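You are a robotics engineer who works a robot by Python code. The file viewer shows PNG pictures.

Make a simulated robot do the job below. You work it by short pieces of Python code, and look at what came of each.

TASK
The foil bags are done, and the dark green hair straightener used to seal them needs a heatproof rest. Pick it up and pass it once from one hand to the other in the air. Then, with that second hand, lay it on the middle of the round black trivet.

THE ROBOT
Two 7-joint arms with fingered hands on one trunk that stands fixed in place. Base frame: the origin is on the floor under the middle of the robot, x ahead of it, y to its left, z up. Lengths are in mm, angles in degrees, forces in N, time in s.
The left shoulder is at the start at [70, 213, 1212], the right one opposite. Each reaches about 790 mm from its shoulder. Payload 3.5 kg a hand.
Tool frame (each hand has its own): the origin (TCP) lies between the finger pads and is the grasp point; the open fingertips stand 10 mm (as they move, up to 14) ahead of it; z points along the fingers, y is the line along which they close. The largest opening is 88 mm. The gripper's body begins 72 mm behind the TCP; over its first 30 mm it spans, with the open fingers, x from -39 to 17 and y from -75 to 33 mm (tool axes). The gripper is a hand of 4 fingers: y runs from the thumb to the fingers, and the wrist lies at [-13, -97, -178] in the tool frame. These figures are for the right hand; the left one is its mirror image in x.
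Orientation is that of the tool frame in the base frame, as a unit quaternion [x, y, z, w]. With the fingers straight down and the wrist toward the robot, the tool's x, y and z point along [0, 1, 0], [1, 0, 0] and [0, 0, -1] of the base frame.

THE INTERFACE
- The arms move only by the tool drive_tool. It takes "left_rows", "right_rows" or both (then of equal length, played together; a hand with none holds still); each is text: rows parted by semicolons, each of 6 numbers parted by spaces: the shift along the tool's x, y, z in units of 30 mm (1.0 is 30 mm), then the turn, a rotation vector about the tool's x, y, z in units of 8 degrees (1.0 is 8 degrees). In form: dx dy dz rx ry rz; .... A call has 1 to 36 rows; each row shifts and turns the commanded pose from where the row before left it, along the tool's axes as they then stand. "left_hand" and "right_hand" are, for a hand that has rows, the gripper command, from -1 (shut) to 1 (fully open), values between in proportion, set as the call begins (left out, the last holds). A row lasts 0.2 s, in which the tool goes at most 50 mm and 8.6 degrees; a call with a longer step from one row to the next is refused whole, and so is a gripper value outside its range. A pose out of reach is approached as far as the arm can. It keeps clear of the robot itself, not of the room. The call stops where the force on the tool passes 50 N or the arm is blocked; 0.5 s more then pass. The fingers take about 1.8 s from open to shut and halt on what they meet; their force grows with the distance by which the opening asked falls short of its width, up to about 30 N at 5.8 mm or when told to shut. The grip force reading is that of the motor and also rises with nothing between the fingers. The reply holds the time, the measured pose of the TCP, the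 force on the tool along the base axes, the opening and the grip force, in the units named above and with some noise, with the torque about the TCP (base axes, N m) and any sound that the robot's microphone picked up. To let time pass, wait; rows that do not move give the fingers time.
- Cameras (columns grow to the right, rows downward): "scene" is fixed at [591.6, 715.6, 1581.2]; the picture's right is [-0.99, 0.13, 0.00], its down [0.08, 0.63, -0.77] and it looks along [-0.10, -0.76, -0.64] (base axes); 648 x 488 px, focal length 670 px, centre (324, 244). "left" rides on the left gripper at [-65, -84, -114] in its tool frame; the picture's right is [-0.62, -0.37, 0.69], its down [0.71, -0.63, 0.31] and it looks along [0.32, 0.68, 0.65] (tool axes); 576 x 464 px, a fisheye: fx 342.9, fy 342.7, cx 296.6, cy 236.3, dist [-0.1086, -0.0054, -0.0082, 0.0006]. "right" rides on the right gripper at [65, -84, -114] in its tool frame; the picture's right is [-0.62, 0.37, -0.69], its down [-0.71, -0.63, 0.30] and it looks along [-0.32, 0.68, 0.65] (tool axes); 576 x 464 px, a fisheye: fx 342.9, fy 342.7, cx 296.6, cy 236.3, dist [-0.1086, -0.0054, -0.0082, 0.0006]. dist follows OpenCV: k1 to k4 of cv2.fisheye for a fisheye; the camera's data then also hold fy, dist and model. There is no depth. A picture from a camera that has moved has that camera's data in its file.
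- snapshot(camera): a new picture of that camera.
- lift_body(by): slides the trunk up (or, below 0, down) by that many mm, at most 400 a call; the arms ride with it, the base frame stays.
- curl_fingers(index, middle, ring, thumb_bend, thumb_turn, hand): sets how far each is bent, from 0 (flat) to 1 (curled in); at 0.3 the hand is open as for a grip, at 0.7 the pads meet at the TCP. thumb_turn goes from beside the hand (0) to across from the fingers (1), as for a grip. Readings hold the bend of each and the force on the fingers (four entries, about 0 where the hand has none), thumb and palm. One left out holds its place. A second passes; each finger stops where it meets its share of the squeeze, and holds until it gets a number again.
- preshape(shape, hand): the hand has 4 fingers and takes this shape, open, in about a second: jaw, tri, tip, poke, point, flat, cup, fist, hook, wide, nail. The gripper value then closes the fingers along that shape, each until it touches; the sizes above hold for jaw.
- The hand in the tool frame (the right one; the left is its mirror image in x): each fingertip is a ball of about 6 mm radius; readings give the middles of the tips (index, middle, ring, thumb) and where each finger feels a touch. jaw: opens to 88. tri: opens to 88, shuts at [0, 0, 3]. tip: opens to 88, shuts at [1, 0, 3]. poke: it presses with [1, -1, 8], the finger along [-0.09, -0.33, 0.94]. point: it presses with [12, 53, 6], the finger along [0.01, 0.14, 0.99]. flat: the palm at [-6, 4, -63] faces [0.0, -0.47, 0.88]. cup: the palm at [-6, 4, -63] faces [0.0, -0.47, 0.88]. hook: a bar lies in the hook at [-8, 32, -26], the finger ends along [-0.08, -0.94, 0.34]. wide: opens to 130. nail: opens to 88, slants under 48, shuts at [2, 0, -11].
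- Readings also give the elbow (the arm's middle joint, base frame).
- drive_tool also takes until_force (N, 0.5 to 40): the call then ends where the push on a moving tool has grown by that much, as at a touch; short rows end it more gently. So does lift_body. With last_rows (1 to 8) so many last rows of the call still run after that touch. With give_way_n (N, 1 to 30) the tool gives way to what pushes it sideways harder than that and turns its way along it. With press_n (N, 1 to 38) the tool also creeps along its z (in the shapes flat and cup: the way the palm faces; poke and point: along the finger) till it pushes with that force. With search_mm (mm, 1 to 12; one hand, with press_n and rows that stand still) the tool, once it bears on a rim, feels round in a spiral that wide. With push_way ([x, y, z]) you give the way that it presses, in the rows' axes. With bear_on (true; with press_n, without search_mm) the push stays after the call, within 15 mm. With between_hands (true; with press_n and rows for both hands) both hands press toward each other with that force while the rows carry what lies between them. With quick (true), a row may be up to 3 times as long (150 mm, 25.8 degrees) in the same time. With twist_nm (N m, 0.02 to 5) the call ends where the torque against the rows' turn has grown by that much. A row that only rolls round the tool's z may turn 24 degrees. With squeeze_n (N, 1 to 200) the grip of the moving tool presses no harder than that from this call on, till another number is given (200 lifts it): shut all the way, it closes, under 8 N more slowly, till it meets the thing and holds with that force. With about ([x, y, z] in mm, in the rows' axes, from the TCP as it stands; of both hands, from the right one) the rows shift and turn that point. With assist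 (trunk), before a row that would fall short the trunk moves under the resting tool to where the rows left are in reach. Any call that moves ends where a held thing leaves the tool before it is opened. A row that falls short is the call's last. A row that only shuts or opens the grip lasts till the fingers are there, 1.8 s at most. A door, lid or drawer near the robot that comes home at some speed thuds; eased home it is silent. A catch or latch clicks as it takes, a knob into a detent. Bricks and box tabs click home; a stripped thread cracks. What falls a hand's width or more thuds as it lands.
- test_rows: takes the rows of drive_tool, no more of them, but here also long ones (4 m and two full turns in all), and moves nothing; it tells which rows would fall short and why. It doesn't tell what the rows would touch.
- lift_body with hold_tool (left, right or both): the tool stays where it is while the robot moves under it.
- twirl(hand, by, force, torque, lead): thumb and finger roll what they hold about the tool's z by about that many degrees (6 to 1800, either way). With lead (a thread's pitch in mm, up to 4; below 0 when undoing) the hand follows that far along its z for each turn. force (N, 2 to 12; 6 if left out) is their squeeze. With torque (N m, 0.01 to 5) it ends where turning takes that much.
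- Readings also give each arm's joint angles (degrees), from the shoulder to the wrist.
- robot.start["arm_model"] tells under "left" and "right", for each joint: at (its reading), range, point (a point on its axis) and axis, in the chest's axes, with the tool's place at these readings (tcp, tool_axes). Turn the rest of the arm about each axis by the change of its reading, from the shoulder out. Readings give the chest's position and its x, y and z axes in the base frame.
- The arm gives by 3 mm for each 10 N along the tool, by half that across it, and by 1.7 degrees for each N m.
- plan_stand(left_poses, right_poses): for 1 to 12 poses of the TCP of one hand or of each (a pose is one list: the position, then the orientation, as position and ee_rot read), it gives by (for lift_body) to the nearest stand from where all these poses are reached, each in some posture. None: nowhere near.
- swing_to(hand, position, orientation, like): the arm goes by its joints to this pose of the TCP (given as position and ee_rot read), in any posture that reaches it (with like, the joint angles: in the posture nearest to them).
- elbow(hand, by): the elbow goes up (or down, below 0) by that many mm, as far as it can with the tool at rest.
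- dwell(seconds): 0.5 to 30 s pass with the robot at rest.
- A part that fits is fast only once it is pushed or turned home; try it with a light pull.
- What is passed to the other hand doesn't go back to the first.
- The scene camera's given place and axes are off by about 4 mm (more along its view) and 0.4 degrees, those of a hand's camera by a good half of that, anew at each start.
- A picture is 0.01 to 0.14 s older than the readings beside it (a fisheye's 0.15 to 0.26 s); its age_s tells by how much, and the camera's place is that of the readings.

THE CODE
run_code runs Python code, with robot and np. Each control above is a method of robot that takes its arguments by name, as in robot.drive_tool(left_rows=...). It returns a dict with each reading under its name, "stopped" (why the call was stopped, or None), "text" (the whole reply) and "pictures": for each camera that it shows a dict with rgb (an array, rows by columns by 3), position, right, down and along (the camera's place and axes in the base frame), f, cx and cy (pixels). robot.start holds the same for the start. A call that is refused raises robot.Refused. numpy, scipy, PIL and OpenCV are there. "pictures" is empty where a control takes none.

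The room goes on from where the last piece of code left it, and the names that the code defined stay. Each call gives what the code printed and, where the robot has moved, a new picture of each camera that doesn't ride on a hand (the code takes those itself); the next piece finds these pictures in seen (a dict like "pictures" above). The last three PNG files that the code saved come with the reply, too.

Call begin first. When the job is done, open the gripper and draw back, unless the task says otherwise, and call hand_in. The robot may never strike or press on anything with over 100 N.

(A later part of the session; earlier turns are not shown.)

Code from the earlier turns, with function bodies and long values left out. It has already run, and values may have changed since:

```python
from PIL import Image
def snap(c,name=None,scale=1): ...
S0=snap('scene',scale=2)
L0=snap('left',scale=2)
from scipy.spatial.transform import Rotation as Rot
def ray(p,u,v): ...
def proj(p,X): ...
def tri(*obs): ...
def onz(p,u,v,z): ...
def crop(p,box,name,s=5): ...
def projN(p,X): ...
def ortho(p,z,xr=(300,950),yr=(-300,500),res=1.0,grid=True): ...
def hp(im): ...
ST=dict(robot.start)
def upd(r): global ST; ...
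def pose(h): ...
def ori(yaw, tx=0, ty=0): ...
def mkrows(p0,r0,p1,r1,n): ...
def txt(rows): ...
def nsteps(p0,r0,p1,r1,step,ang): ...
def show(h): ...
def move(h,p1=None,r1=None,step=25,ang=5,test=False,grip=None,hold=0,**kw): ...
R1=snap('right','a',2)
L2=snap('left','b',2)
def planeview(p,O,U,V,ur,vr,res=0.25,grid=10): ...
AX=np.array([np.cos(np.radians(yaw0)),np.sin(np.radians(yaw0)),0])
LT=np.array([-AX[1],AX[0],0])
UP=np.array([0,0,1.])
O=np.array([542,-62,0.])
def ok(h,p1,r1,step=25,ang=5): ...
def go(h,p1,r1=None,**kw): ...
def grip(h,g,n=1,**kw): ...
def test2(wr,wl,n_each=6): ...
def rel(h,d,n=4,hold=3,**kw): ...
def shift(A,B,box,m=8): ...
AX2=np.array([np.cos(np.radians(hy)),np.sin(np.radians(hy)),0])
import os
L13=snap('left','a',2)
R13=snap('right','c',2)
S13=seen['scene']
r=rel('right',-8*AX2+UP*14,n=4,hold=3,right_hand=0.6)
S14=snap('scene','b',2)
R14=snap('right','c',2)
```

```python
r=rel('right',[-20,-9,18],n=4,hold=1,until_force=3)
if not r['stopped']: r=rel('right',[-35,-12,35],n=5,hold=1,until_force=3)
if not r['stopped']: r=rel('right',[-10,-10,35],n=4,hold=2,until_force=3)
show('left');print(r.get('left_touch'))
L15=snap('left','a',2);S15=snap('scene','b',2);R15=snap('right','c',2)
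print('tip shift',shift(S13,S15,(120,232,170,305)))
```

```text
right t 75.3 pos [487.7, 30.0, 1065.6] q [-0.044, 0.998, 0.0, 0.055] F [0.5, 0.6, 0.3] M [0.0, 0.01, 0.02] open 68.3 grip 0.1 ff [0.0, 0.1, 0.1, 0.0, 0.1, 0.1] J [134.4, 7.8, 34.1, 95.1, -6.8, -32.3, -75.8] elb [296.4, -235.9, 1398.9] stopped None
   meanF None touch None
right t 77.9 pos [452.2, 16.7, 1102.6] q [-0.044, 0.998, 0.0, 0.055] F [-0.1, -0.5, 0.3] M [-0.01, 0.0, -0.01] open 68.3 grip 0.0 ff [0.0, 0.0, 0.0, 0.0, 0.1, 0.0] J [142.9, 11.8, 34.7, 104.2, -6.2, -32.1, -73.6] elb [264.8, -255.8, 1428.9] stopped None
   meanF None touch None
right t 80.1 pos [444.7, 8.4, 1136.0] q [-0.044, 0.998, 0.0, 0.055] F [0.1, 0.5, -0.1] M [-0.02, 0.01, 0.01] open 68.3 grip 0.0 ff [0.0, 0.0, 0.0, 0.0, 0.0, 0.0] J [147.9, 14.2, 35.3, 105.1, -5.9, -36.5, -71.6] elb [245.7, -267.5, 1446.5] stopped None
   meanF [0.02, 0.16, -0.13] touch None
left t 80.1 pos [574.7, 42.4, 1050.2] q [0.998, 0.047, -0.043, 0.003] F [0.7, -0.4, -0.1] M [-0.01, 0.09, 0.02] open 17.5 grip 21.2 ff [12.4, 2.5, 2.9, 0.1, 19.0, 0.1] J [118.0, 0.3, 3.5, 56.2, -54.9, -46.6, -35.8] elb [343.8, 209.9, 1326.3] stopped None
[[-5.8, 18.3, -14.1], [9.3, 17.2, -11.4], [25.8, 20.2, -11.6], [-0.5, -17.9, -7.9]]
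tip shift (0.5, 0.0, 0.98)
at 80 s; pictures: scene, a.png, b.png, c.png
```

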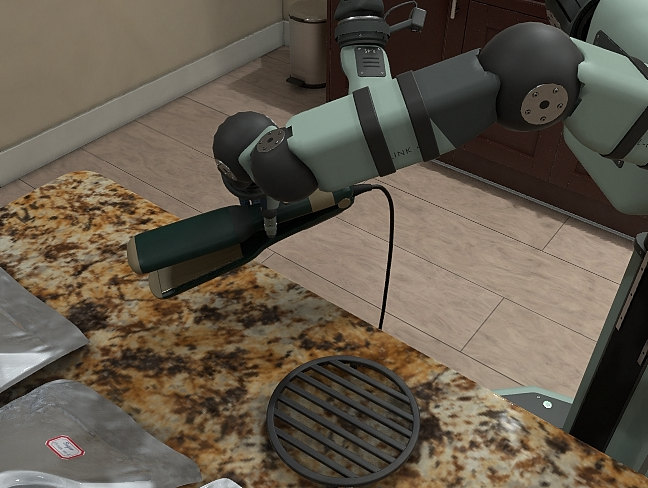

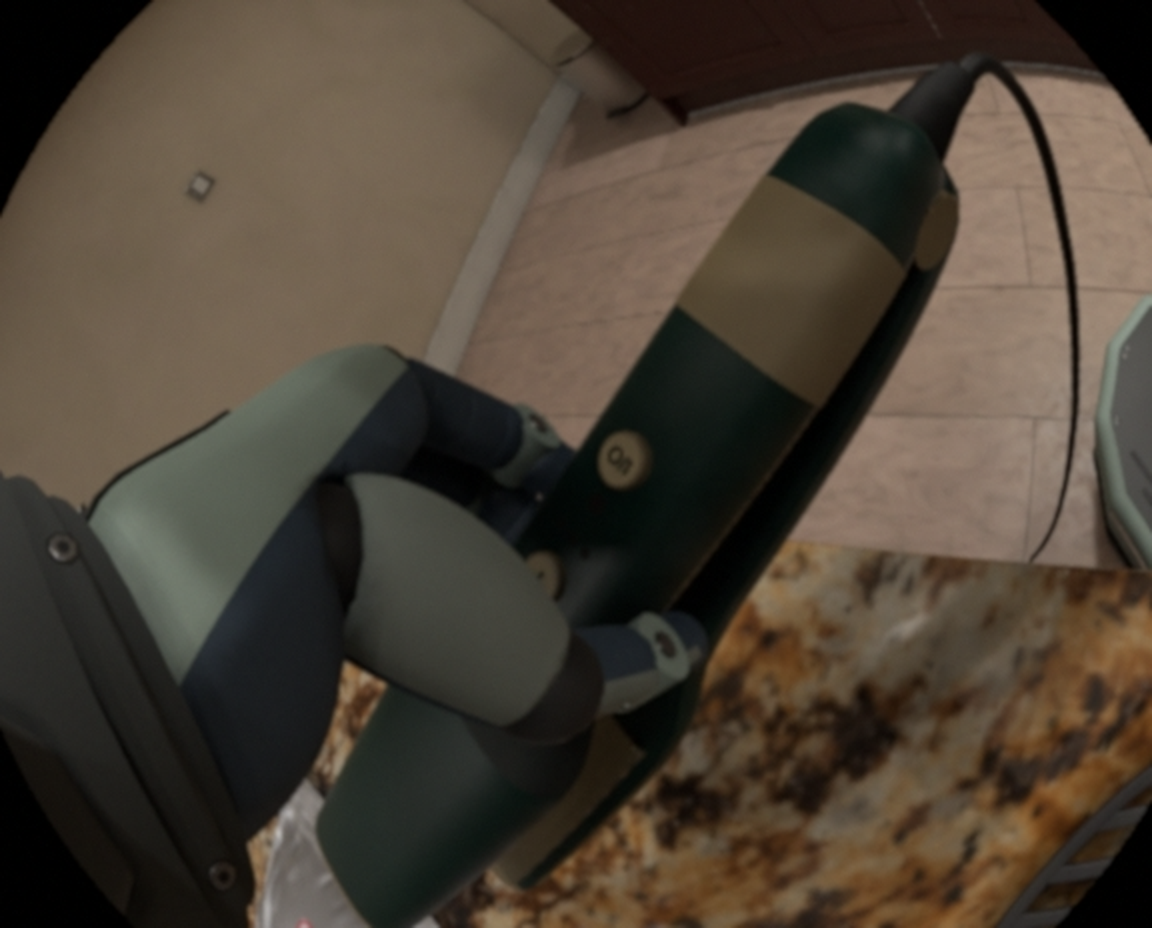

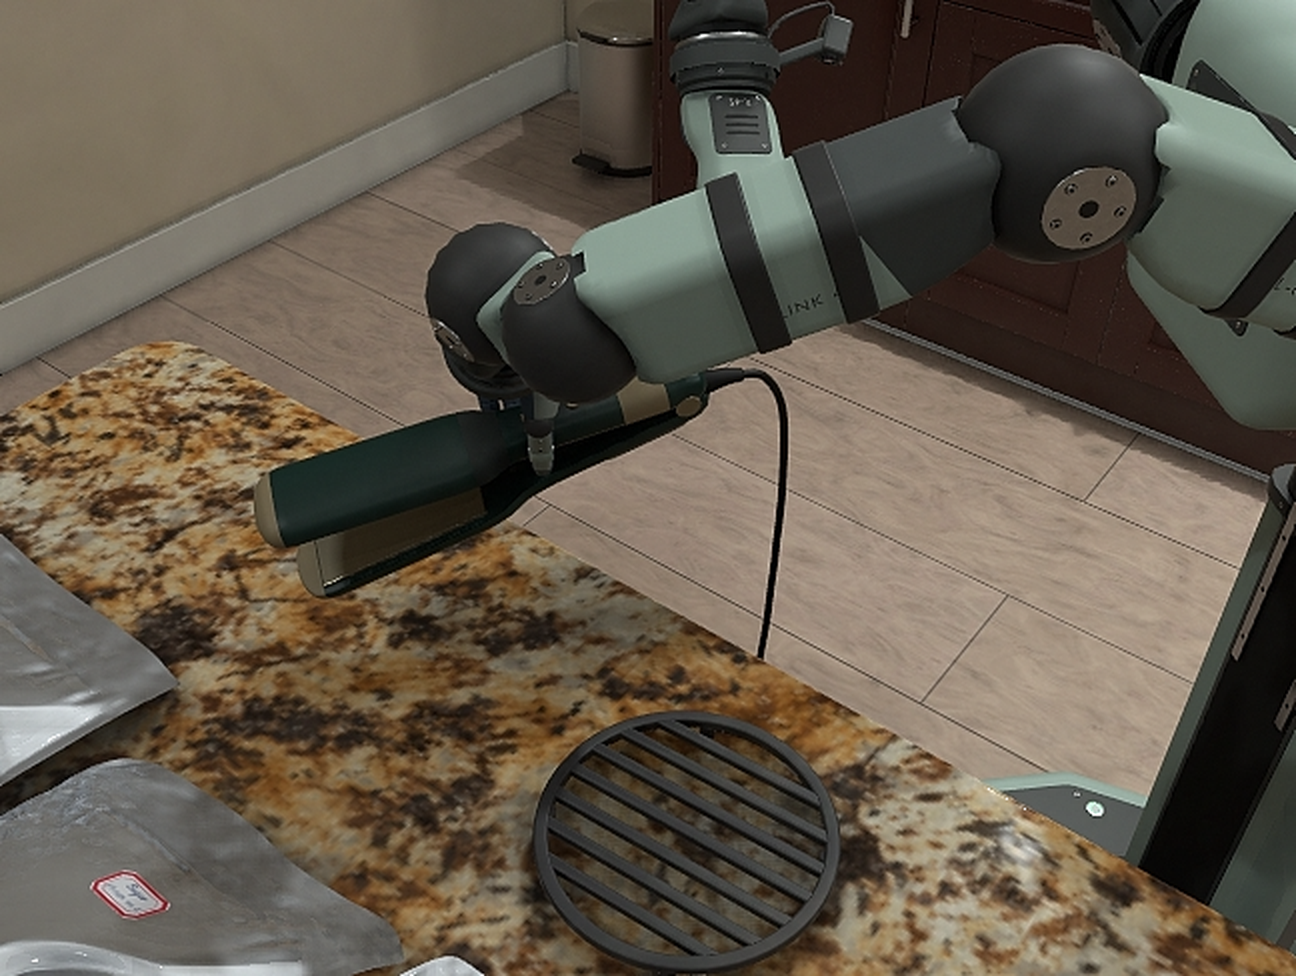

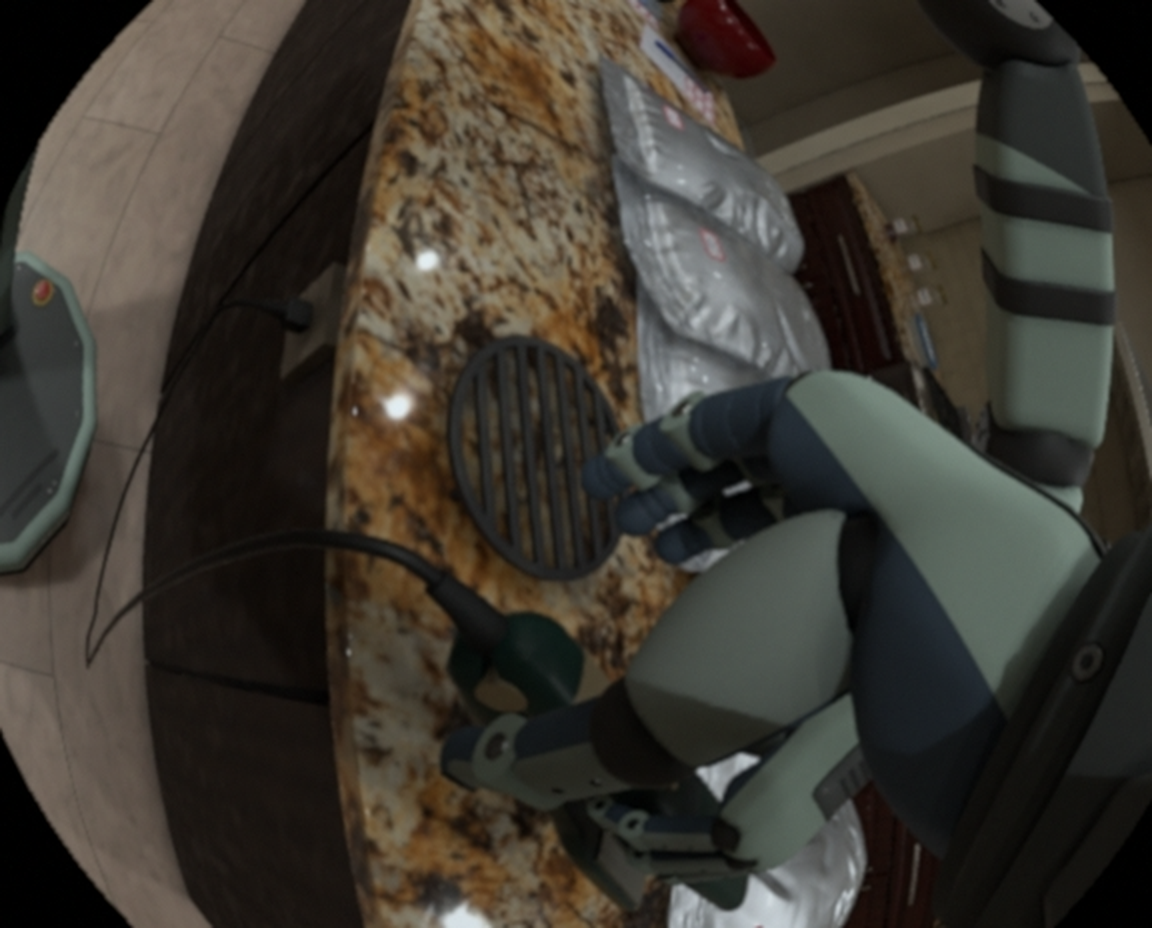

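```python
go('right',[470,-130,1150],ori(90,ty=-3),step=25)
go('right',[580,-150,1090],ori(80,tx=-20),step=25,hold=3)
L16=snap('left');S16=snap('scene');R16=snap('right','c',2)
crop(S16,(110,150,400,320),'b',4)
os.remove('scene.png');os.remove('left.png')
print('tip shift',shift(S13,S16,(120,232,170,305)));show('left')
```

```text
right t 81.9 pos [467.9, -132.3, 1149.4] q [-0.002, 1.0, 0.0, 0.025] F [-0.2, 0.0, -1.0] M [0.0, 0.01, 0.01] open 68.3 grip 0.0 ff [0.0, 0.0, 0.0, 0.1, 0.0, 0.1] J [153.2, 27.3, 20.0, 102.5, -6.1, -50.7, -80.8] elb [214.8, -337.6, 1437.3] stopped None
  >> left_touch: [[-6.1, 18.0, -13.9], [10.5, 17.0, -12.2], [26.1, 20.1, -11.7], [-0.2, -17.5, -8.2]]
right t 84.4 pos [580.0, -148.0, 1090.5] q [0.086, 0.981, 0.172, 0.016] F [-1.1, 0.1, -0.3] M [0.02, 0.0, -0.02] open 68.3 grip 0.1 ff [0.0, 0.0, 0.0, 0.0, 0.0, 0.0] J [122.0, 35.9, 31.6, 75.6, -19.2, -51.7, -76.3] elb [291.3, -372.0, 1320.2] stopped None
  >> left_touch: [[-7.5, 17.8, -14.4], [9.9, 16.9, -12.2], [26.2, 20.6, -11.8], [0.1, -18.2, -8.2]]
tip shift (0.5, -0.5, 0.92)
left t 84.4 pos [575.9, 42.2, 1050.0] q [0.998, 0.047, -0.041, 0.003] F [0.7, -0.6, -0.4] M [0.01, 0.06, -0.01] open 16.8 grip 21.4 ff [11.9, 2.9, 3.2, 0.1, 19.2, 0.0] J [118.1, 0.3, 3.4, 56.3, -54.9, -46.5, -35.8] elb [343.3, 213.8, 1324.4] stopped None
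at 84 s; pictures: scene, c.png, b.png
```

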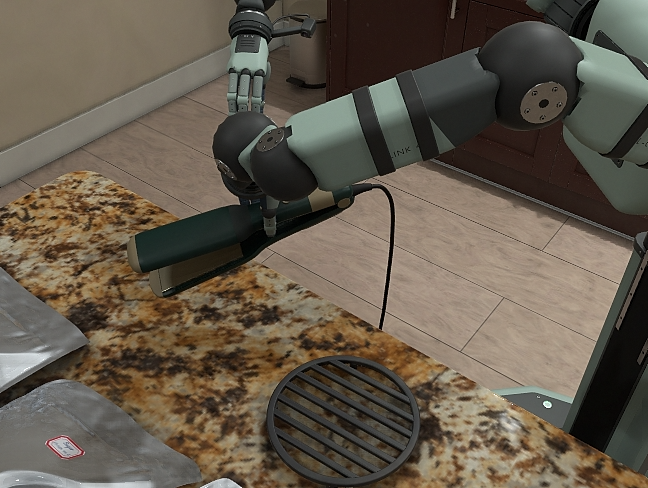

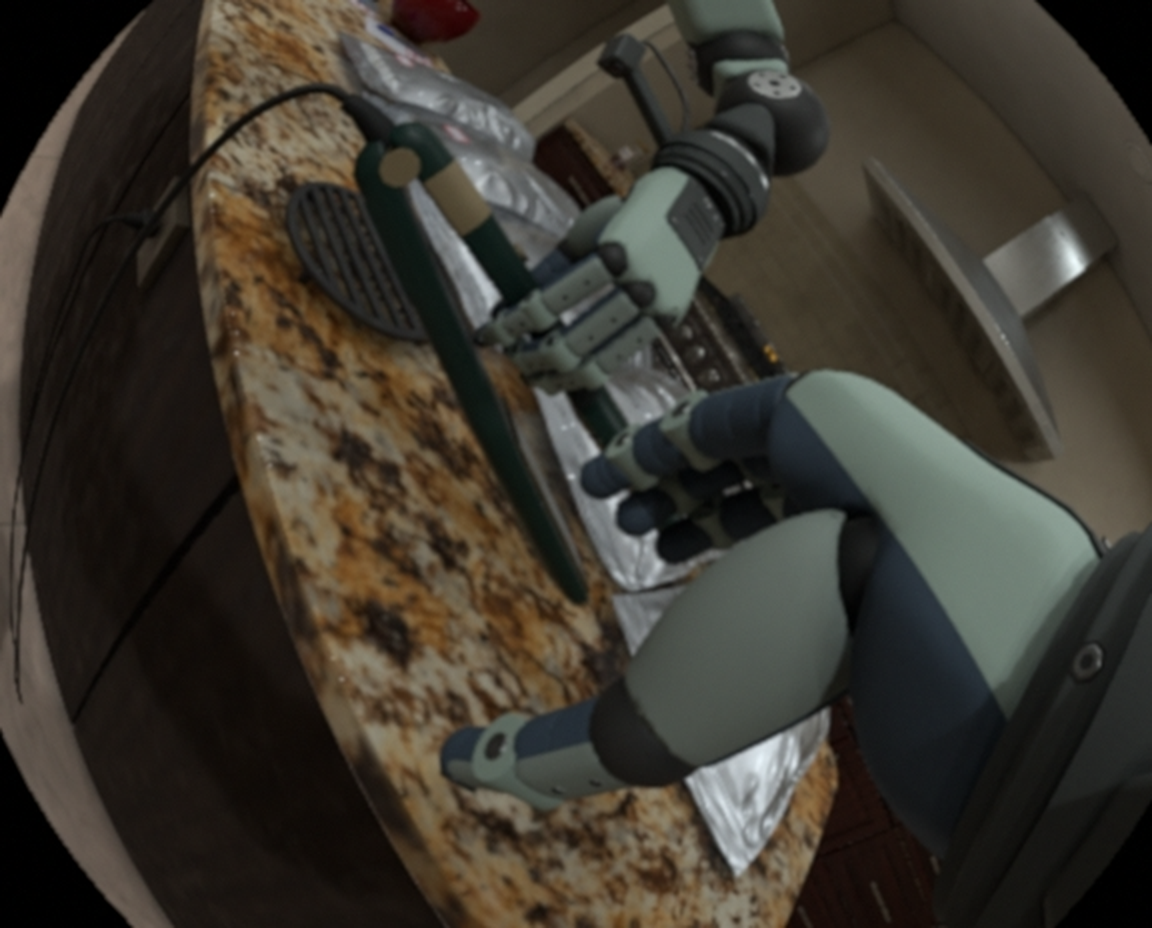

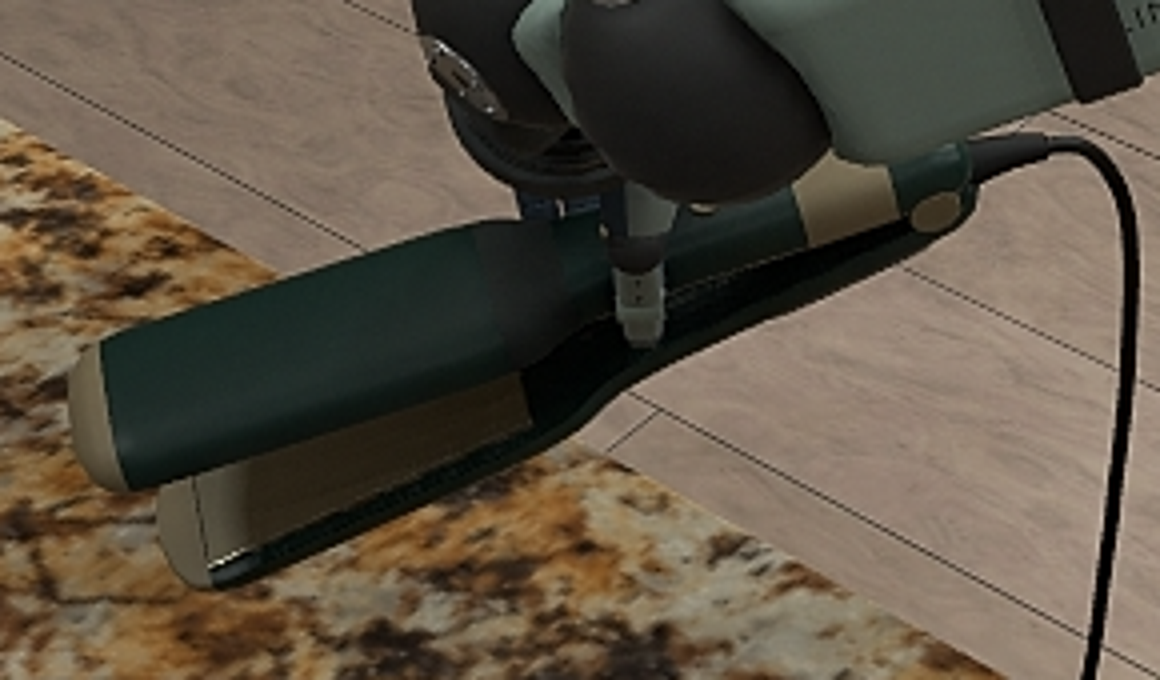

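```python
from scipy.optimize import least_squares
# correct the scene camera with points triangulated by the hand cameras
pts=[([649.3,-41.8,972.5],(70+724/5,205+146/5)),([621.3,-47,967.3],(70+822/5,205+143/5)),([554.5,-42,935.5],(70+1052/5,205+222/5)),
     ([568.5,42.3,1070.5],(541/2,426/2)),([474.3,54.3,1032.4],(686/2,469/2)),([619.4,73.7,1026.6],(467/2,513/2))]
def corr(p,x):
    q=dict(p);R=Rot.from_rotvec(np.radians(x[:3]))
    for k in ('right','down','along'): q[k]=R.apply(p[k])
    q['position']=p['position']+x[3:];return q
f=lambda x:np.concatenate([proj(corr(S0,x),X)-np.array(uv) for X,uv in pts]+[x[:3]/0.4,x[3:]/4])
sol=least_squares(f,np.zeros(6));XS=sol.x;print(XS,sol.fun)
SC=corr(S0,XS)
def sc(p): return corr(p,XS)
def toobj(X): d=np.array(X)-O;return np.array([d@AX,d@LT,d[2]-914])
for n,uv in (('rearL',(70+568/5,205+347/5)),('frontL',(70+146/5,205+434/5)),('frontR',(70+133/5,205+324/5))):
    print(n,toobj(onz(SC,*uv,931)))
print('rearL',toobj(tri((SC,70+568/5,205+347/5),(L2,786/2,566/2))[0]))
print('hingeL',tri((sc(S16),110+936/4,150+211/4),(L16,935/2,229/2)))
print('rearL',tri((sc(S16),110+531/4,150+425/4),(L16,642/2,752/2)))
print('relief',tri((sc(S16),110+1047/4,150+145/4),(L16,966/2,66/2),(R16,347/2,101/2)))
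print('hingeR',tri((R16,399/2,167/2),(R15,500/2,694/2),(R14,541/2,586/2),(R13,577/2,526/2)))
# trivet
for z in (924,930):
    ims=[ortho(p,z,(395,620),(140,365),res=0.7) for p in (SC,L0,R1,R15)]
    Image.fromarray(np.hstack(ims)).save('t%d.png'%z)
crop(R16,(160,50,320,320),'c',4)
```

```text
[ 0.29  0.12  0.06 -2.56  4.54  2.12] [-0.98  0.67 -0.85  0.28  0.05 -0.41 -0.05 -1.5   1.87  0.43  0.03  0.68  0.72  0.3   0.14 -0.64  1.14  0.53]
rearL [162.05  23.19  17.  ]
frontL [279.64  22.28  17.  ]
frontR [279.98 -25.87  17.  ]
rearL [162.6   21.53  14.24]
hingeL (array([ 473.32,   36.91, 1071.75]), [0.4, 0.4])
rearL (array([ 607.84,   63.45, 1017.66]), [0.3, 0.3])
relief (array([ 437.03,   21.79, 1083.39]), [1.8, 3.4, 4.9])
hingeR (array([ 482.56,   12.57, 1078.67]), [0.4, 1.0, 1.8, 1.0])
at 84 s; pictures: t924.png, t930.png, c.png
```

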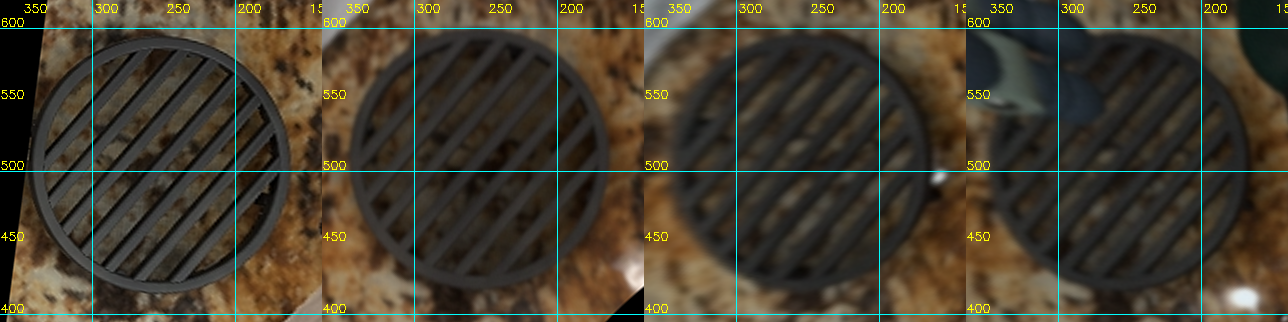

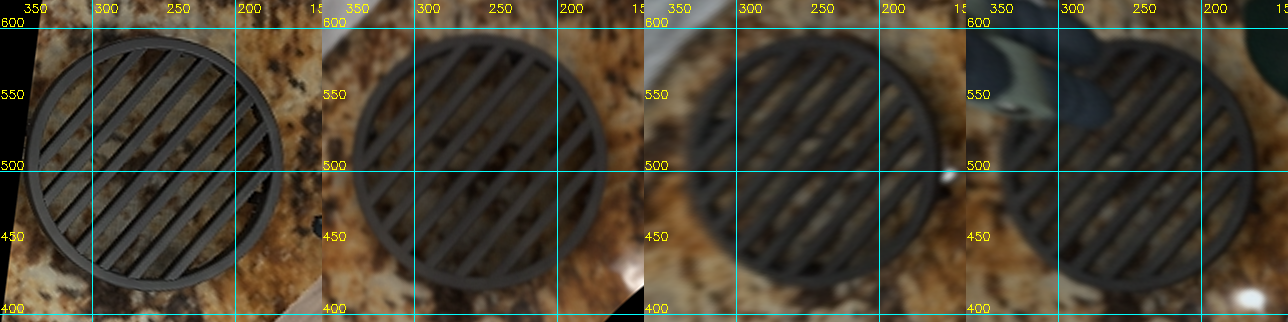

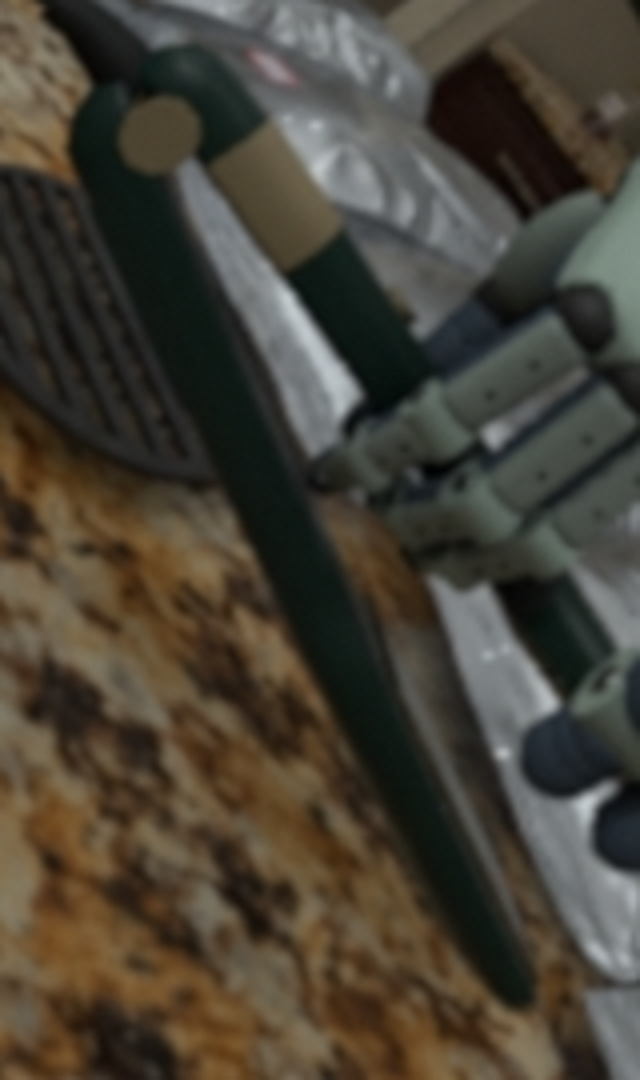

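```python
MOD=dict(hL=[15,17,19],hR=[15,-17,19],rL=[162,24,16],fL=[280,24,16],fR=[280,-24,16],rR=[162,-24,16],rel=[-27,0,18])
def fit(obs,x0):
    def f(x):
        R=Rot.from_euler('ZYX',x[3:],degrees=True)
        return np.concatenate([(proj(p,R.apply(MOD[n])+x[:3])-np.array(uv))*np.linalg.norm(R.apply(MOD[n])+x[:3]-p['position'])/p['f'] for p,n,uv in obs])
    s=least_squares(f,np.array(x0,float),loss='soft_l1',f_scale=1.5);print('pose',s.x,'res mm',s.fun);return s.x[:3],Rot.from_euler('ZYX',s.x[3:],degrees=True)
s16=sc(S16)
obs=[(s16,'hL',(110+936/4,150+211/4)),(s16,'rL',(110+531/4,150+425/4)),(s16,'fL',(110+208/4,150+568/4)),(L16,'hL',(935/2,229/2)),(L16,'rL',(642/2,752/2)),
     (R16,'hR',(160+160/4,50+135/4)),(R16,'fR',(160+530/4,50+972/4)),(R16,'rR',(160+392/4,50+682/4))]
po,Ro=fit(obs,[460,20,1060,10,20,0])
pl,rl=pose('left')
Tp=rl.inv().apply(po-pl);TR=rl.inv()*Ro
print('TCP in obj',Ro.inv().apply(pl-po))
def hand_for(center,heading,pitch=0,roll=0,s=146):
    R=Rot.from_euler('ZYX',[heading,pitch,roll],degrees=True);p=np.array(center,float)-R.apply([s,0,0])
    rh=R*TR.inv();return p-rh.apply(Tp),rh
for hd in (0,-10,-20):
    ph,rh=hand_for([506,254,926],hd);print(hd,ph,'z',rh.apply([0,0,1]),'cam',ph+rh.apply([-65,-84,-114]),'wrist',ph+rh.apply([13,-97,-178]),ok('left',ph,rh))
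```

```text
pose [ 457.34   20.   1067.41    5.82   22.25   -9.67] res mm [-0.58 -0.87 -0.16 -0.17 -0.37  3.21  0.64  0.77 -0.7  -1.17 -0.89 -2.54  0.67  0.17 -0.52 -0.09]
TCP in obj [117.85   4.98  30.66]
0 [477.85 258.98 956.66] z [ 0.3   0.16 -0.94] cam [ 382.16  327.45 1058.81] wrist [ 437.36  325.58 1144.25] True
-10 [479.14 263.79 956.66] z [ 0.32  0.1  -0.94] cam [ 396.8   347.84 1058.81] wrist [ 450.83  336.41 1144.25] True
-20 [481.25 268.31 956.66] z [ 0.34  0.05 -0.94] cam [ 414.75  365.37 1058.81] wrist [ 465.98  344.74 1144.25] True
at 84 s; pictures: scene
```

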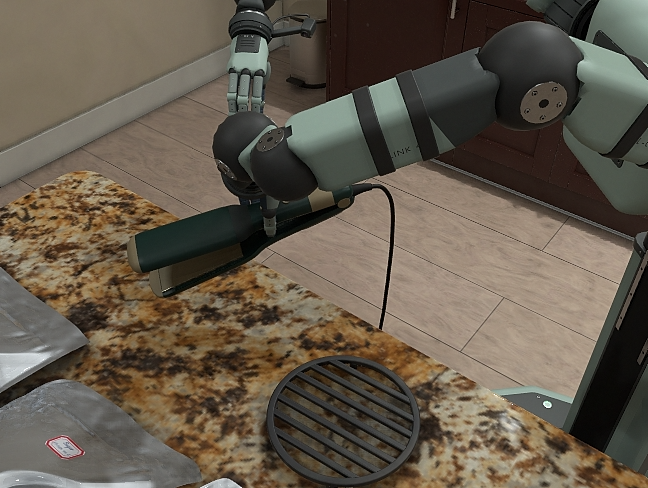

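```python
HD=-10
ph,rh=hand_for([506,254,1020],HD,pitch=14,roll=-6)
r=go('left',ph,rh,step=10,ang=1.5,hold=3);print(r.get('left_touch'))
L17=snap('left','a',2)
print('btn shift',shift(L16,L17,(296,214,328,248)))
go('right',[540,20,1060],ori(85,tx=-25),step=25,hold=3)
R17=snap('right','c',2);S17=snap('scene','b',2)
```

```text
left t 90.1 pos [487.3, 266.6, 1056.4] q [0.994, -0.101, 0.03, -0.029] F [0.3, 0.3, -5.1] M [0.16, 0.02, 0.02] open 9.5 grip 30.4 ff [22.2, 0.1, 2.3, 0.1, 28.9, 0.1] J [132.3, 12.3, -27.3, 81.3, -71.2, -48.8, -74.6] elb [299.5, 290.1, 1384.4] stopped None
  >> left_touch: [[-9.3, 17.9, -36.8], -, [26.4, 23.8, -27.6], [-0.2, -14.5, -17.1]]
[[-9.3, 17.9, -36.8], None, [26.4, 23.8, -27.6], [-0.2, -14.5, -17.1]]
btn shift (-8.0, 8.0, -0.04)
right t 94.3 pos [538.8, 19.4, 1060.5] q [0.044, 0.975, 0.216, 0.009] F [-0.5, 0.2, 0.2] M [-0.03, -0.01, -0.01] open 68.3 grip 0.0 ff [0.1, 0.1, 0.0, 0.0, 0.0, 0.1] J [115.2, 23.8, 41.0, 86.2, -18.4, -31.7, -76.3] elb [332.4, -314.3, 1312.1] stopped None
  >> left_touch: [[-6.0, 17.1, -37.5], -, [23.0, -0.4, -6.8], [-1.3, -13.0, -18.6]]
at 95 s; pictures: scene, a.png, c.png, b.png
```

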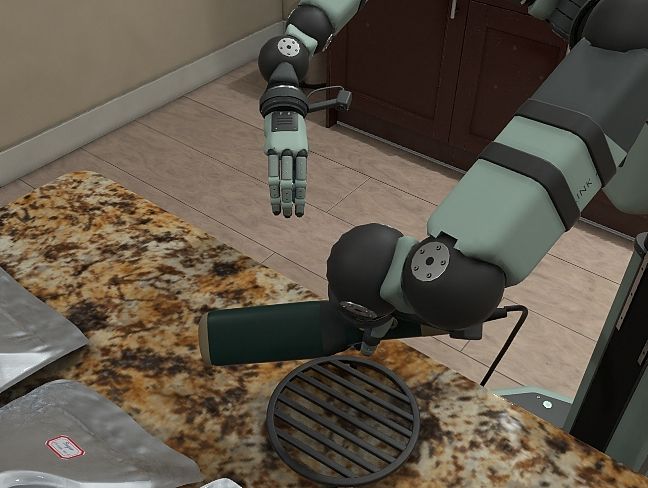

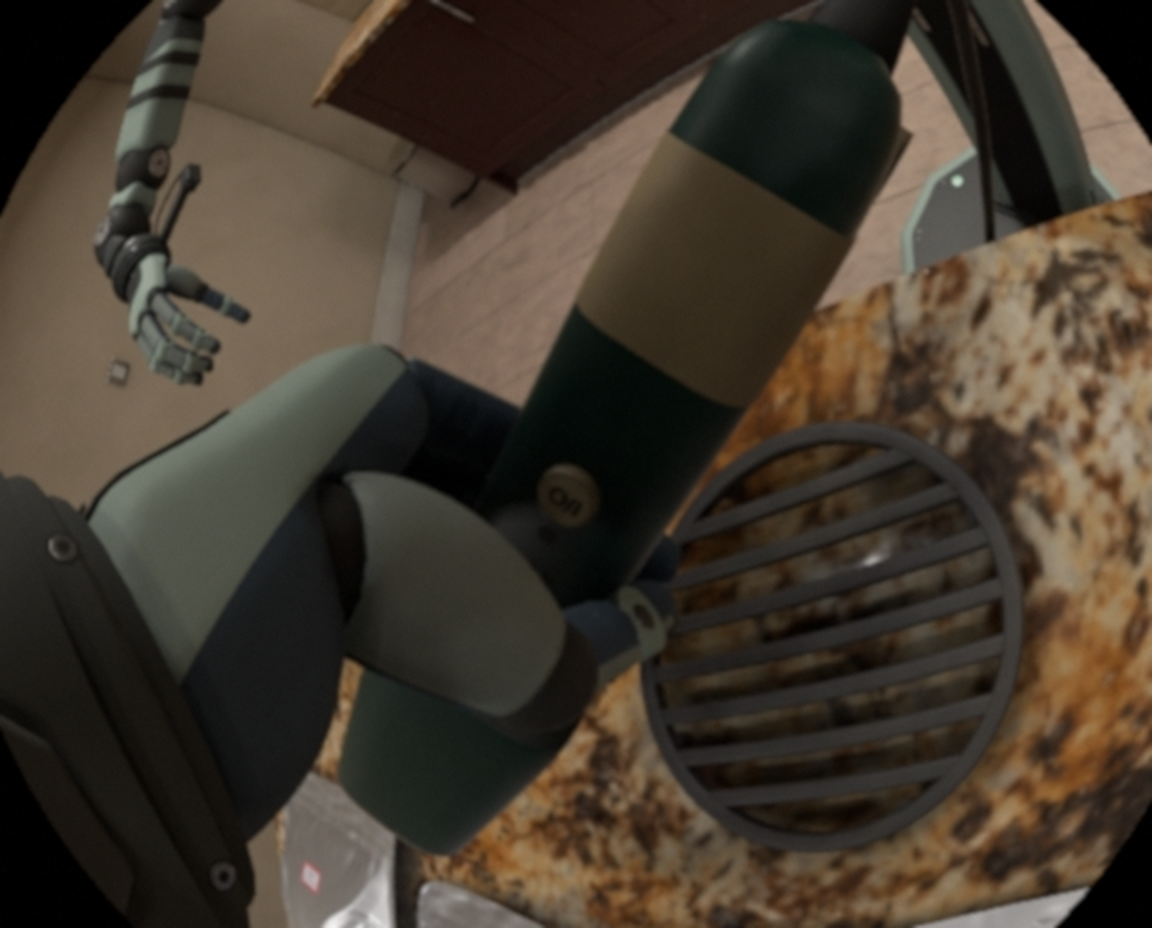

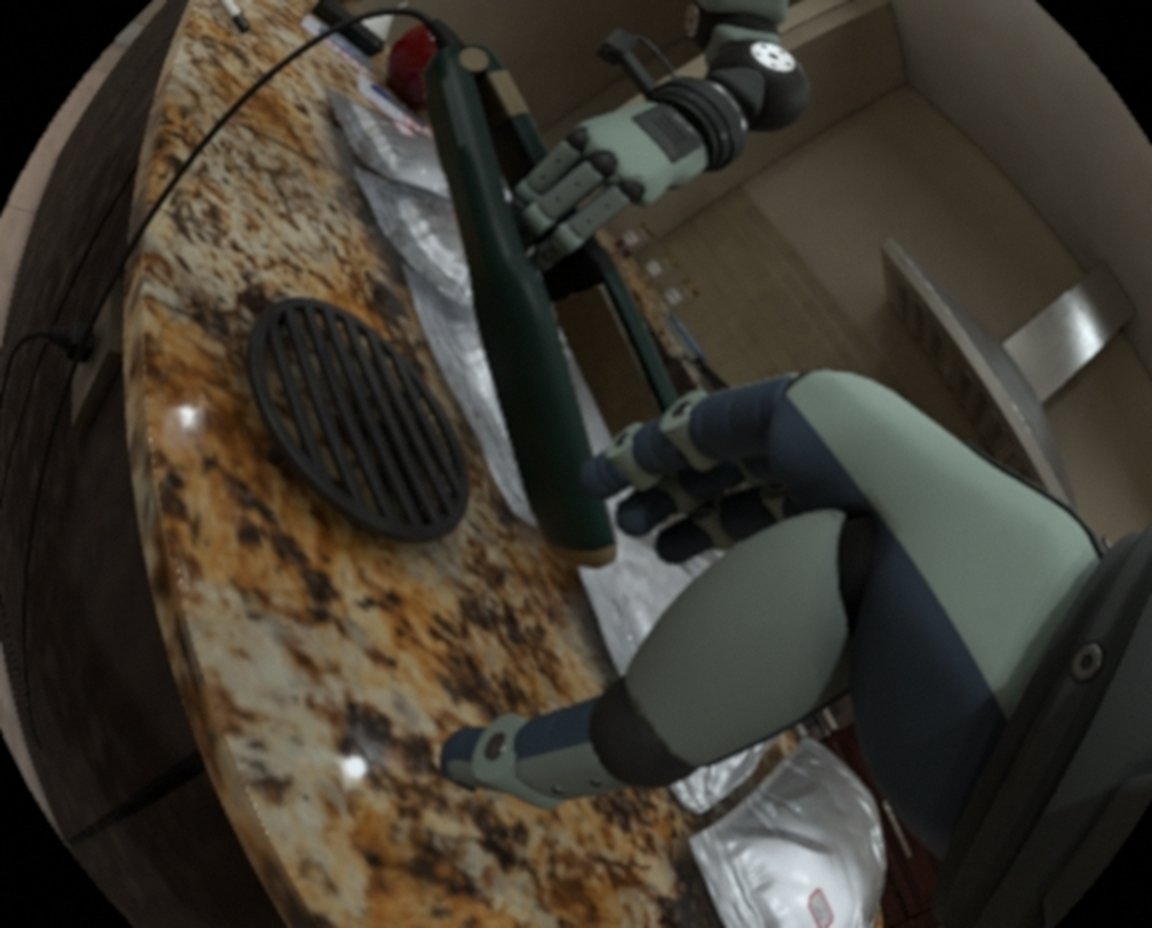

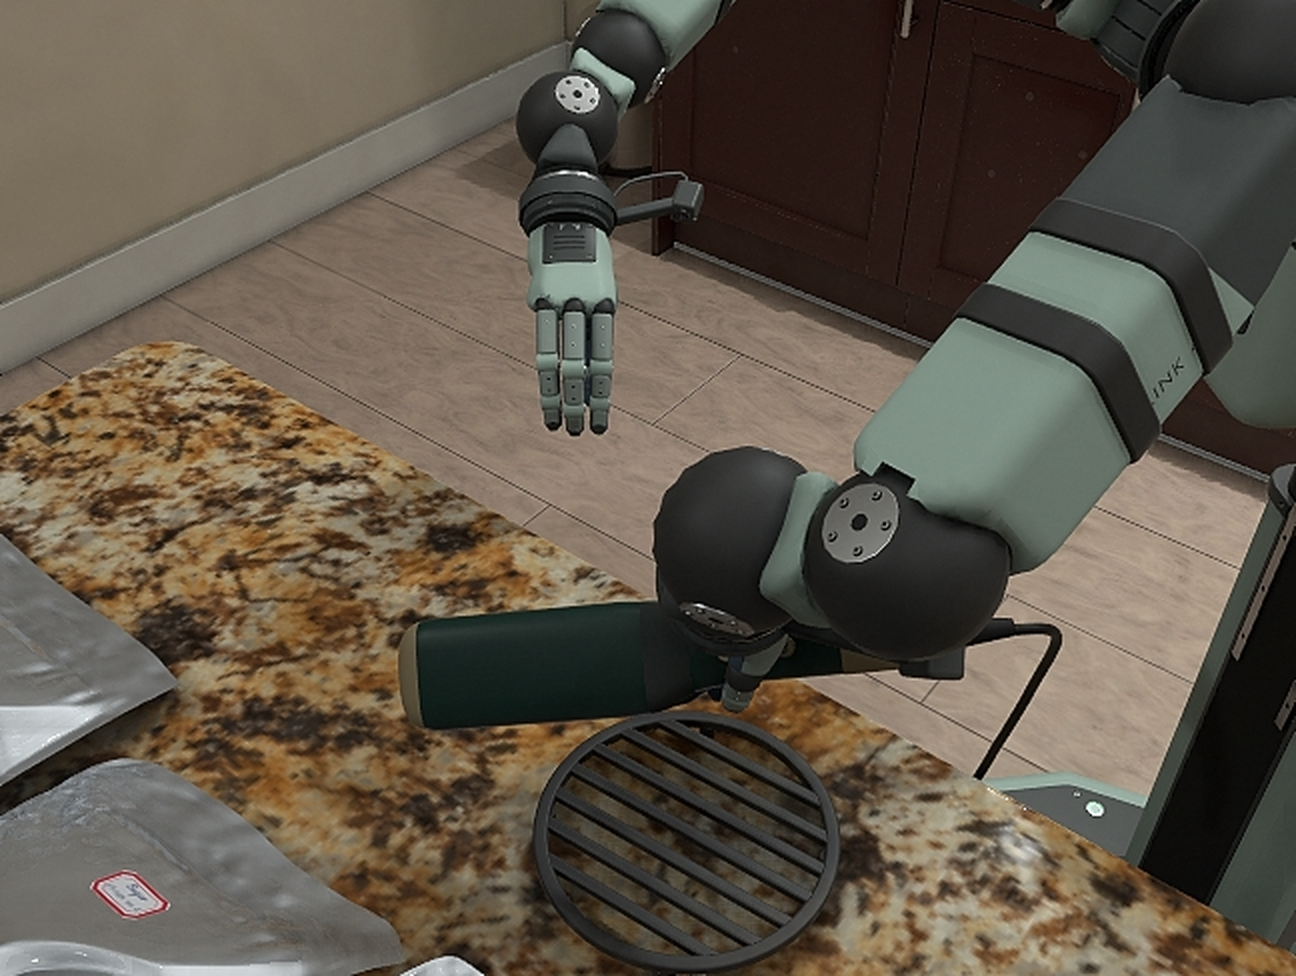

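```python
L18=snap('left','a',2);R18=snap('right');S18=snap('scene')
os.remove('scene.png');os.remove('right.png')
def cropg(p,box,name,s=5,g=0.55):
    im=Image.fromarray((255*(p['rgb']/255.)**g).astype(np.uint8)).crop(box);im=im.resize((im.width*s,im.height*s),Image.BICUBIC);im.save(name+'.png')
cropg(R18,(190,0,370,300),'b',4)
cropg(S18,(190,280,540,380),'c',4)
print(shift(L17,L18,(266,230,304,266)))
for k in ST:
    if k.startswith('left'): print(k,ST[k])
```

```text
(1.75, -3.75, 0.94)
left_position [486.4, 267.4, 1055.8]
left_ee_rot [0.994, -0.1, 0.029, -0.029]
left_wrist_force [-0.5, 0.8, -3.4]
left_moment [0.17, 0.07, 0.02]
left_opening 9.4
left_grip_force 30.1
left_shape jaw
left_bend [0.72, 0.73, 0.73, 0.62, 1.0]
left_finger forces [18.3, 0.0, 3.6, 0.0, 25.2, 0.1]
left_fingertips [[-3.0, 2.9, 1.0], [7.7, -0.9, -0.7], [21.8, 1.6, -4.9], [-0.6, -7.5, -0.6]]
left_joint angles [132.8, 12.8, -26.4, 81.9, -69.5, -49.4, -75.5]
left_elbow [297.0, 288.6, 1384.8]
left_mean force [-0.24, -0.18, -4.06]
left joints allow a turn about the tool's z of [90.0, -110.0]
left_touch [[-6.0, 17.1, -37.5], None, [23.0, -0.4, -6.8], [-1.3, -13.0, -18.6]]
at 96 s; pictures: a.png, b.png, c.png
```

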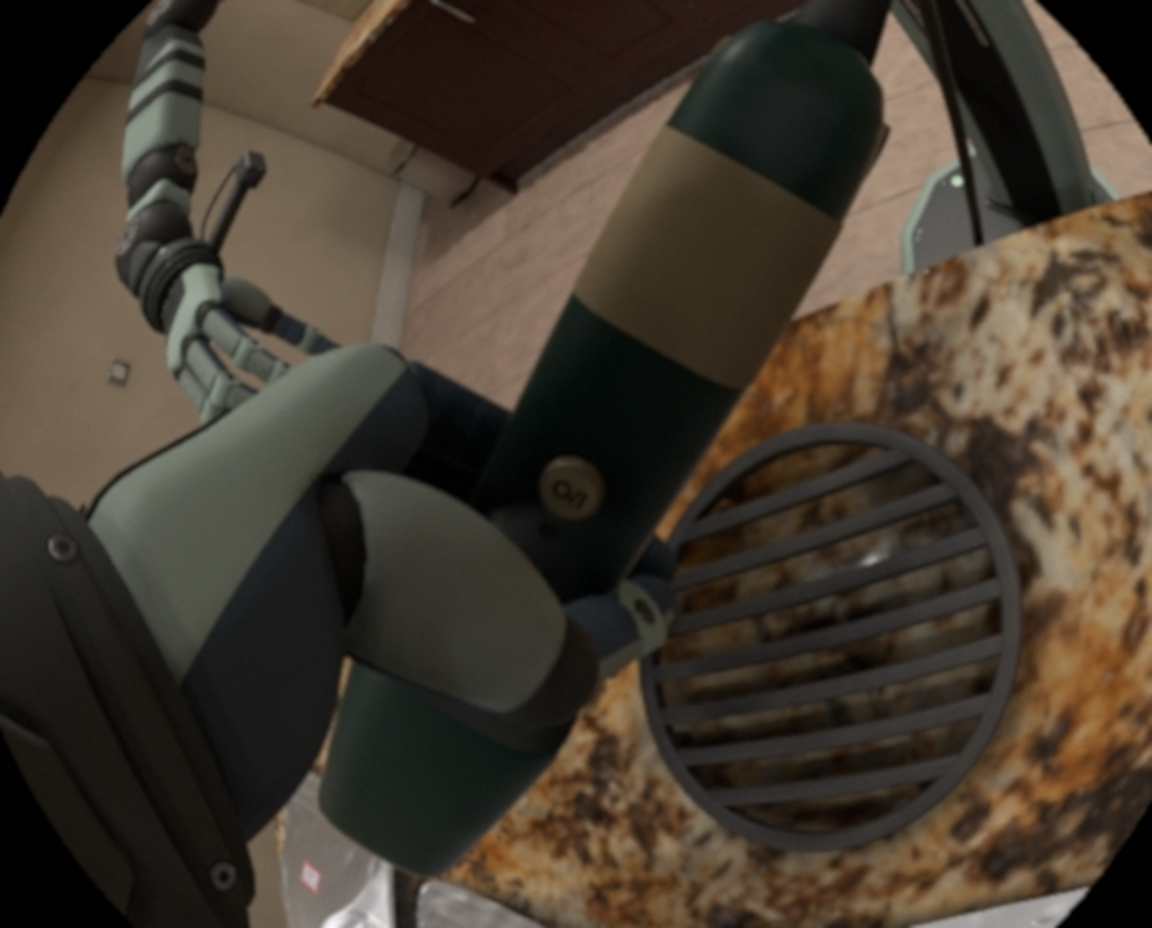

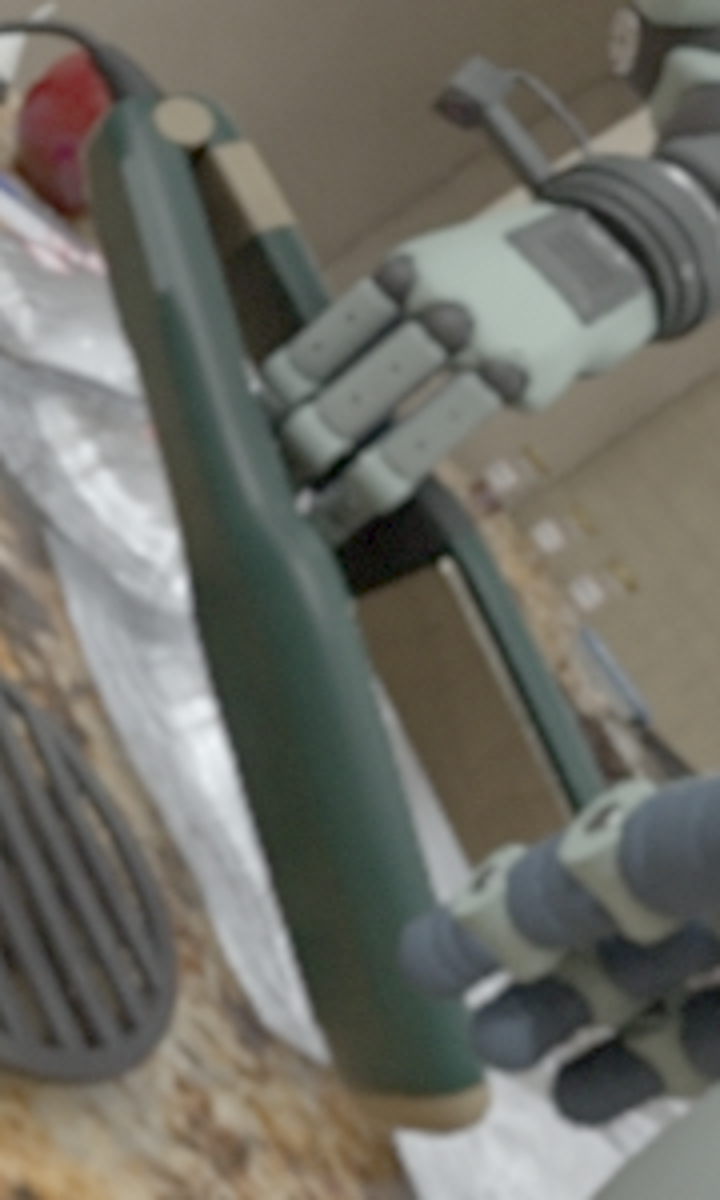

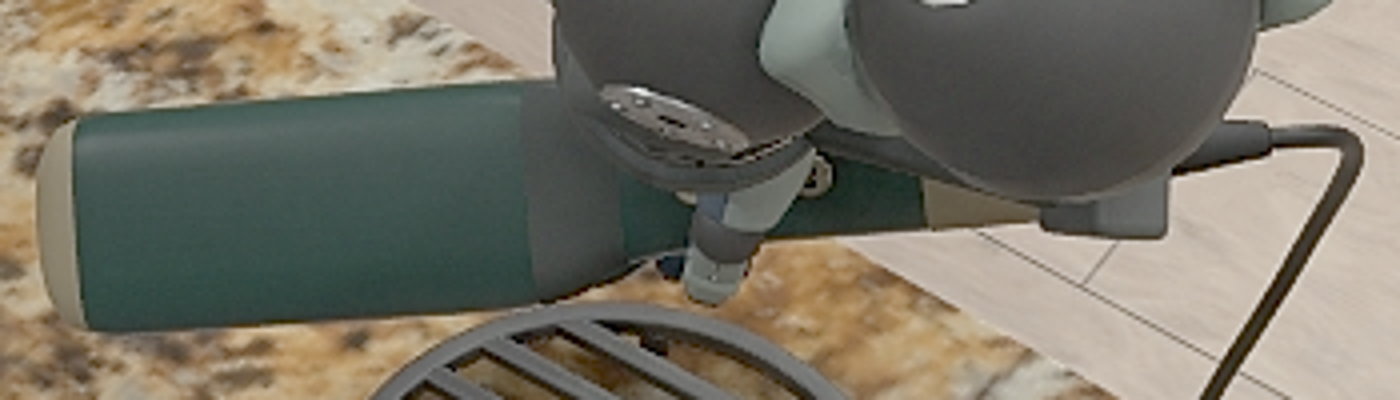

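```python
HG=np.array([15,0,19.])
UPM=dict(b2=[70.9,0,21.1],b1=[100,0,20.8],urR=[147,-24,2],urL=[147,24,2],utip=[277,0,7],ucR=[267,-27,6],ucL=[267,27,6])
MOD['tip']=[292,0,10]
def mp(n,th):
    if n in MOD: return np.array(MOD[n],float)
    return HG+Rot.from_euler('y',-th,degrees=True).apply(UPM[n])
def fit2(obs,x0):
    def f(x):
        R=Rot.from_euler('ZYX',x[3:6],degrees=True);o=[]
        for p,n,uv in obs:
            X=R.apply(mp(n,x[6]))+x[:3];o.append((proj(p,X)-np.array(uv))*np.linalg.norm(X-p['position'])/p['f'])
        return np.concatenate(o+[[(x[6]-11.5)/0.7]])
    s=least_squares(f,np.array(x0,float),loss='soft_l1',f_scale=1.5);print('pose',s.x,'\nres mm',s.fun);return s.x[:3],Rot.from_euler('ZYX',s.x[3:6],degrees=True),s.x[6]
s18=sc(S18)
obs=[(R18,'hR',(190+183/4,120/4)),(R18,'urR',(190+445/4,560/4)),(R18,'tip',(190+425/4,1122/4)),
     (L18,'b2',(572/2,489/2)),(L18,'hL',(880/2,140/2)),
     (s18,'b2',(190+812/4,280+176/4)),(s18,'utip',(190+38/4,280+225/4)),(s18,'rel',(190+1268/4,280+137/4)),(s18,'ucR',(190+76/4,280+120/4)),(s18,'ucL',(190+88/4,280+330/4))]
po,Ro,th=fit2(obs,[370,270,1070,-10,25,-40,11.5])
pl,rl=pose('left');Tp=rl.inv().apply(po-pl);TR=rl.inv()*Ro
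t2o=lambda v:TR.inv().apply(np.array(v,float)-Tp)
print('TCP in obj',t2o([0,0,0]))
for v in ST['left_fingertips']: print('tip',t2o(v))
for v in ST['left_touch']:
    if v: print('touch',t2o(v))
print('tool axes in obj\n',TR.inv().as_matrix().T)
for hd in (10,0,-10,-20):
    ph,rh=hand_for([506,254,926],hd);print(hd,ph,'z',rh.apply([0,0,1]),'cam',ph+rh.apply([-65,-84,-114]),'wrist',ph+rh.apply([13,-97,-178]),ok('left',ph,rh))
```

```text
pose [ 367.08  268.44 1091.51  -21.94   18.9   -52.57   11.7 ] 
res mm [-2.22 -4.01 -0.6  -3.09 -0.38 -1.32 -0.77  1.72 -3.03  6.97 -1.75  0.28  1.4   0.38 -0.04  0.1  -1.49  0.7   0.24 -1.6   0.29]
TCP in obj [116.65  24.76  35.96]
tip [114.84  24.37  32.09]
tip [123.26  23.35  39.83]
tip [135.09  16.    45.18]
tip [114.44  28.87  41.89]
touch [100.98 -13.66  39.5 ]
touch [135.12  15.48  48.14]
touch [106.26  18.2   55.08]
tool axes in obj
 [[ 0.91 -0.18  0.37]
 [ 0.19 -0.6  -0.78]
 [ 0.36  0.78 -0.51]]
10 [472.8  273.29 961.96] z [ 0.22  0.83 -0.51] cam [ 362.69  226.18 1061.62] wrist [ 417.44  178.4  1132.82] True
0 [476.65 278.76 961.96] z [ 0.36  0.78 -0.51] cam [ 360.03  251.49 1061.62] wrist [ 405.65  194.93 1132.82] True
-10 [481.4  283.48 961.96] z [ 0.49  0.71 -0.51] cam [ 361.82  276.88 1061.62] wrist [ 396.92  213.25 1132.82] True
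-20 [486.89 287.31 961.96] z [ 0.61  0.61 -0.51] cam [ 367.98  301.57 1061.62] wrist [ 391.5   232.81 1132.82] True
at 96 s; pictures: scene
```

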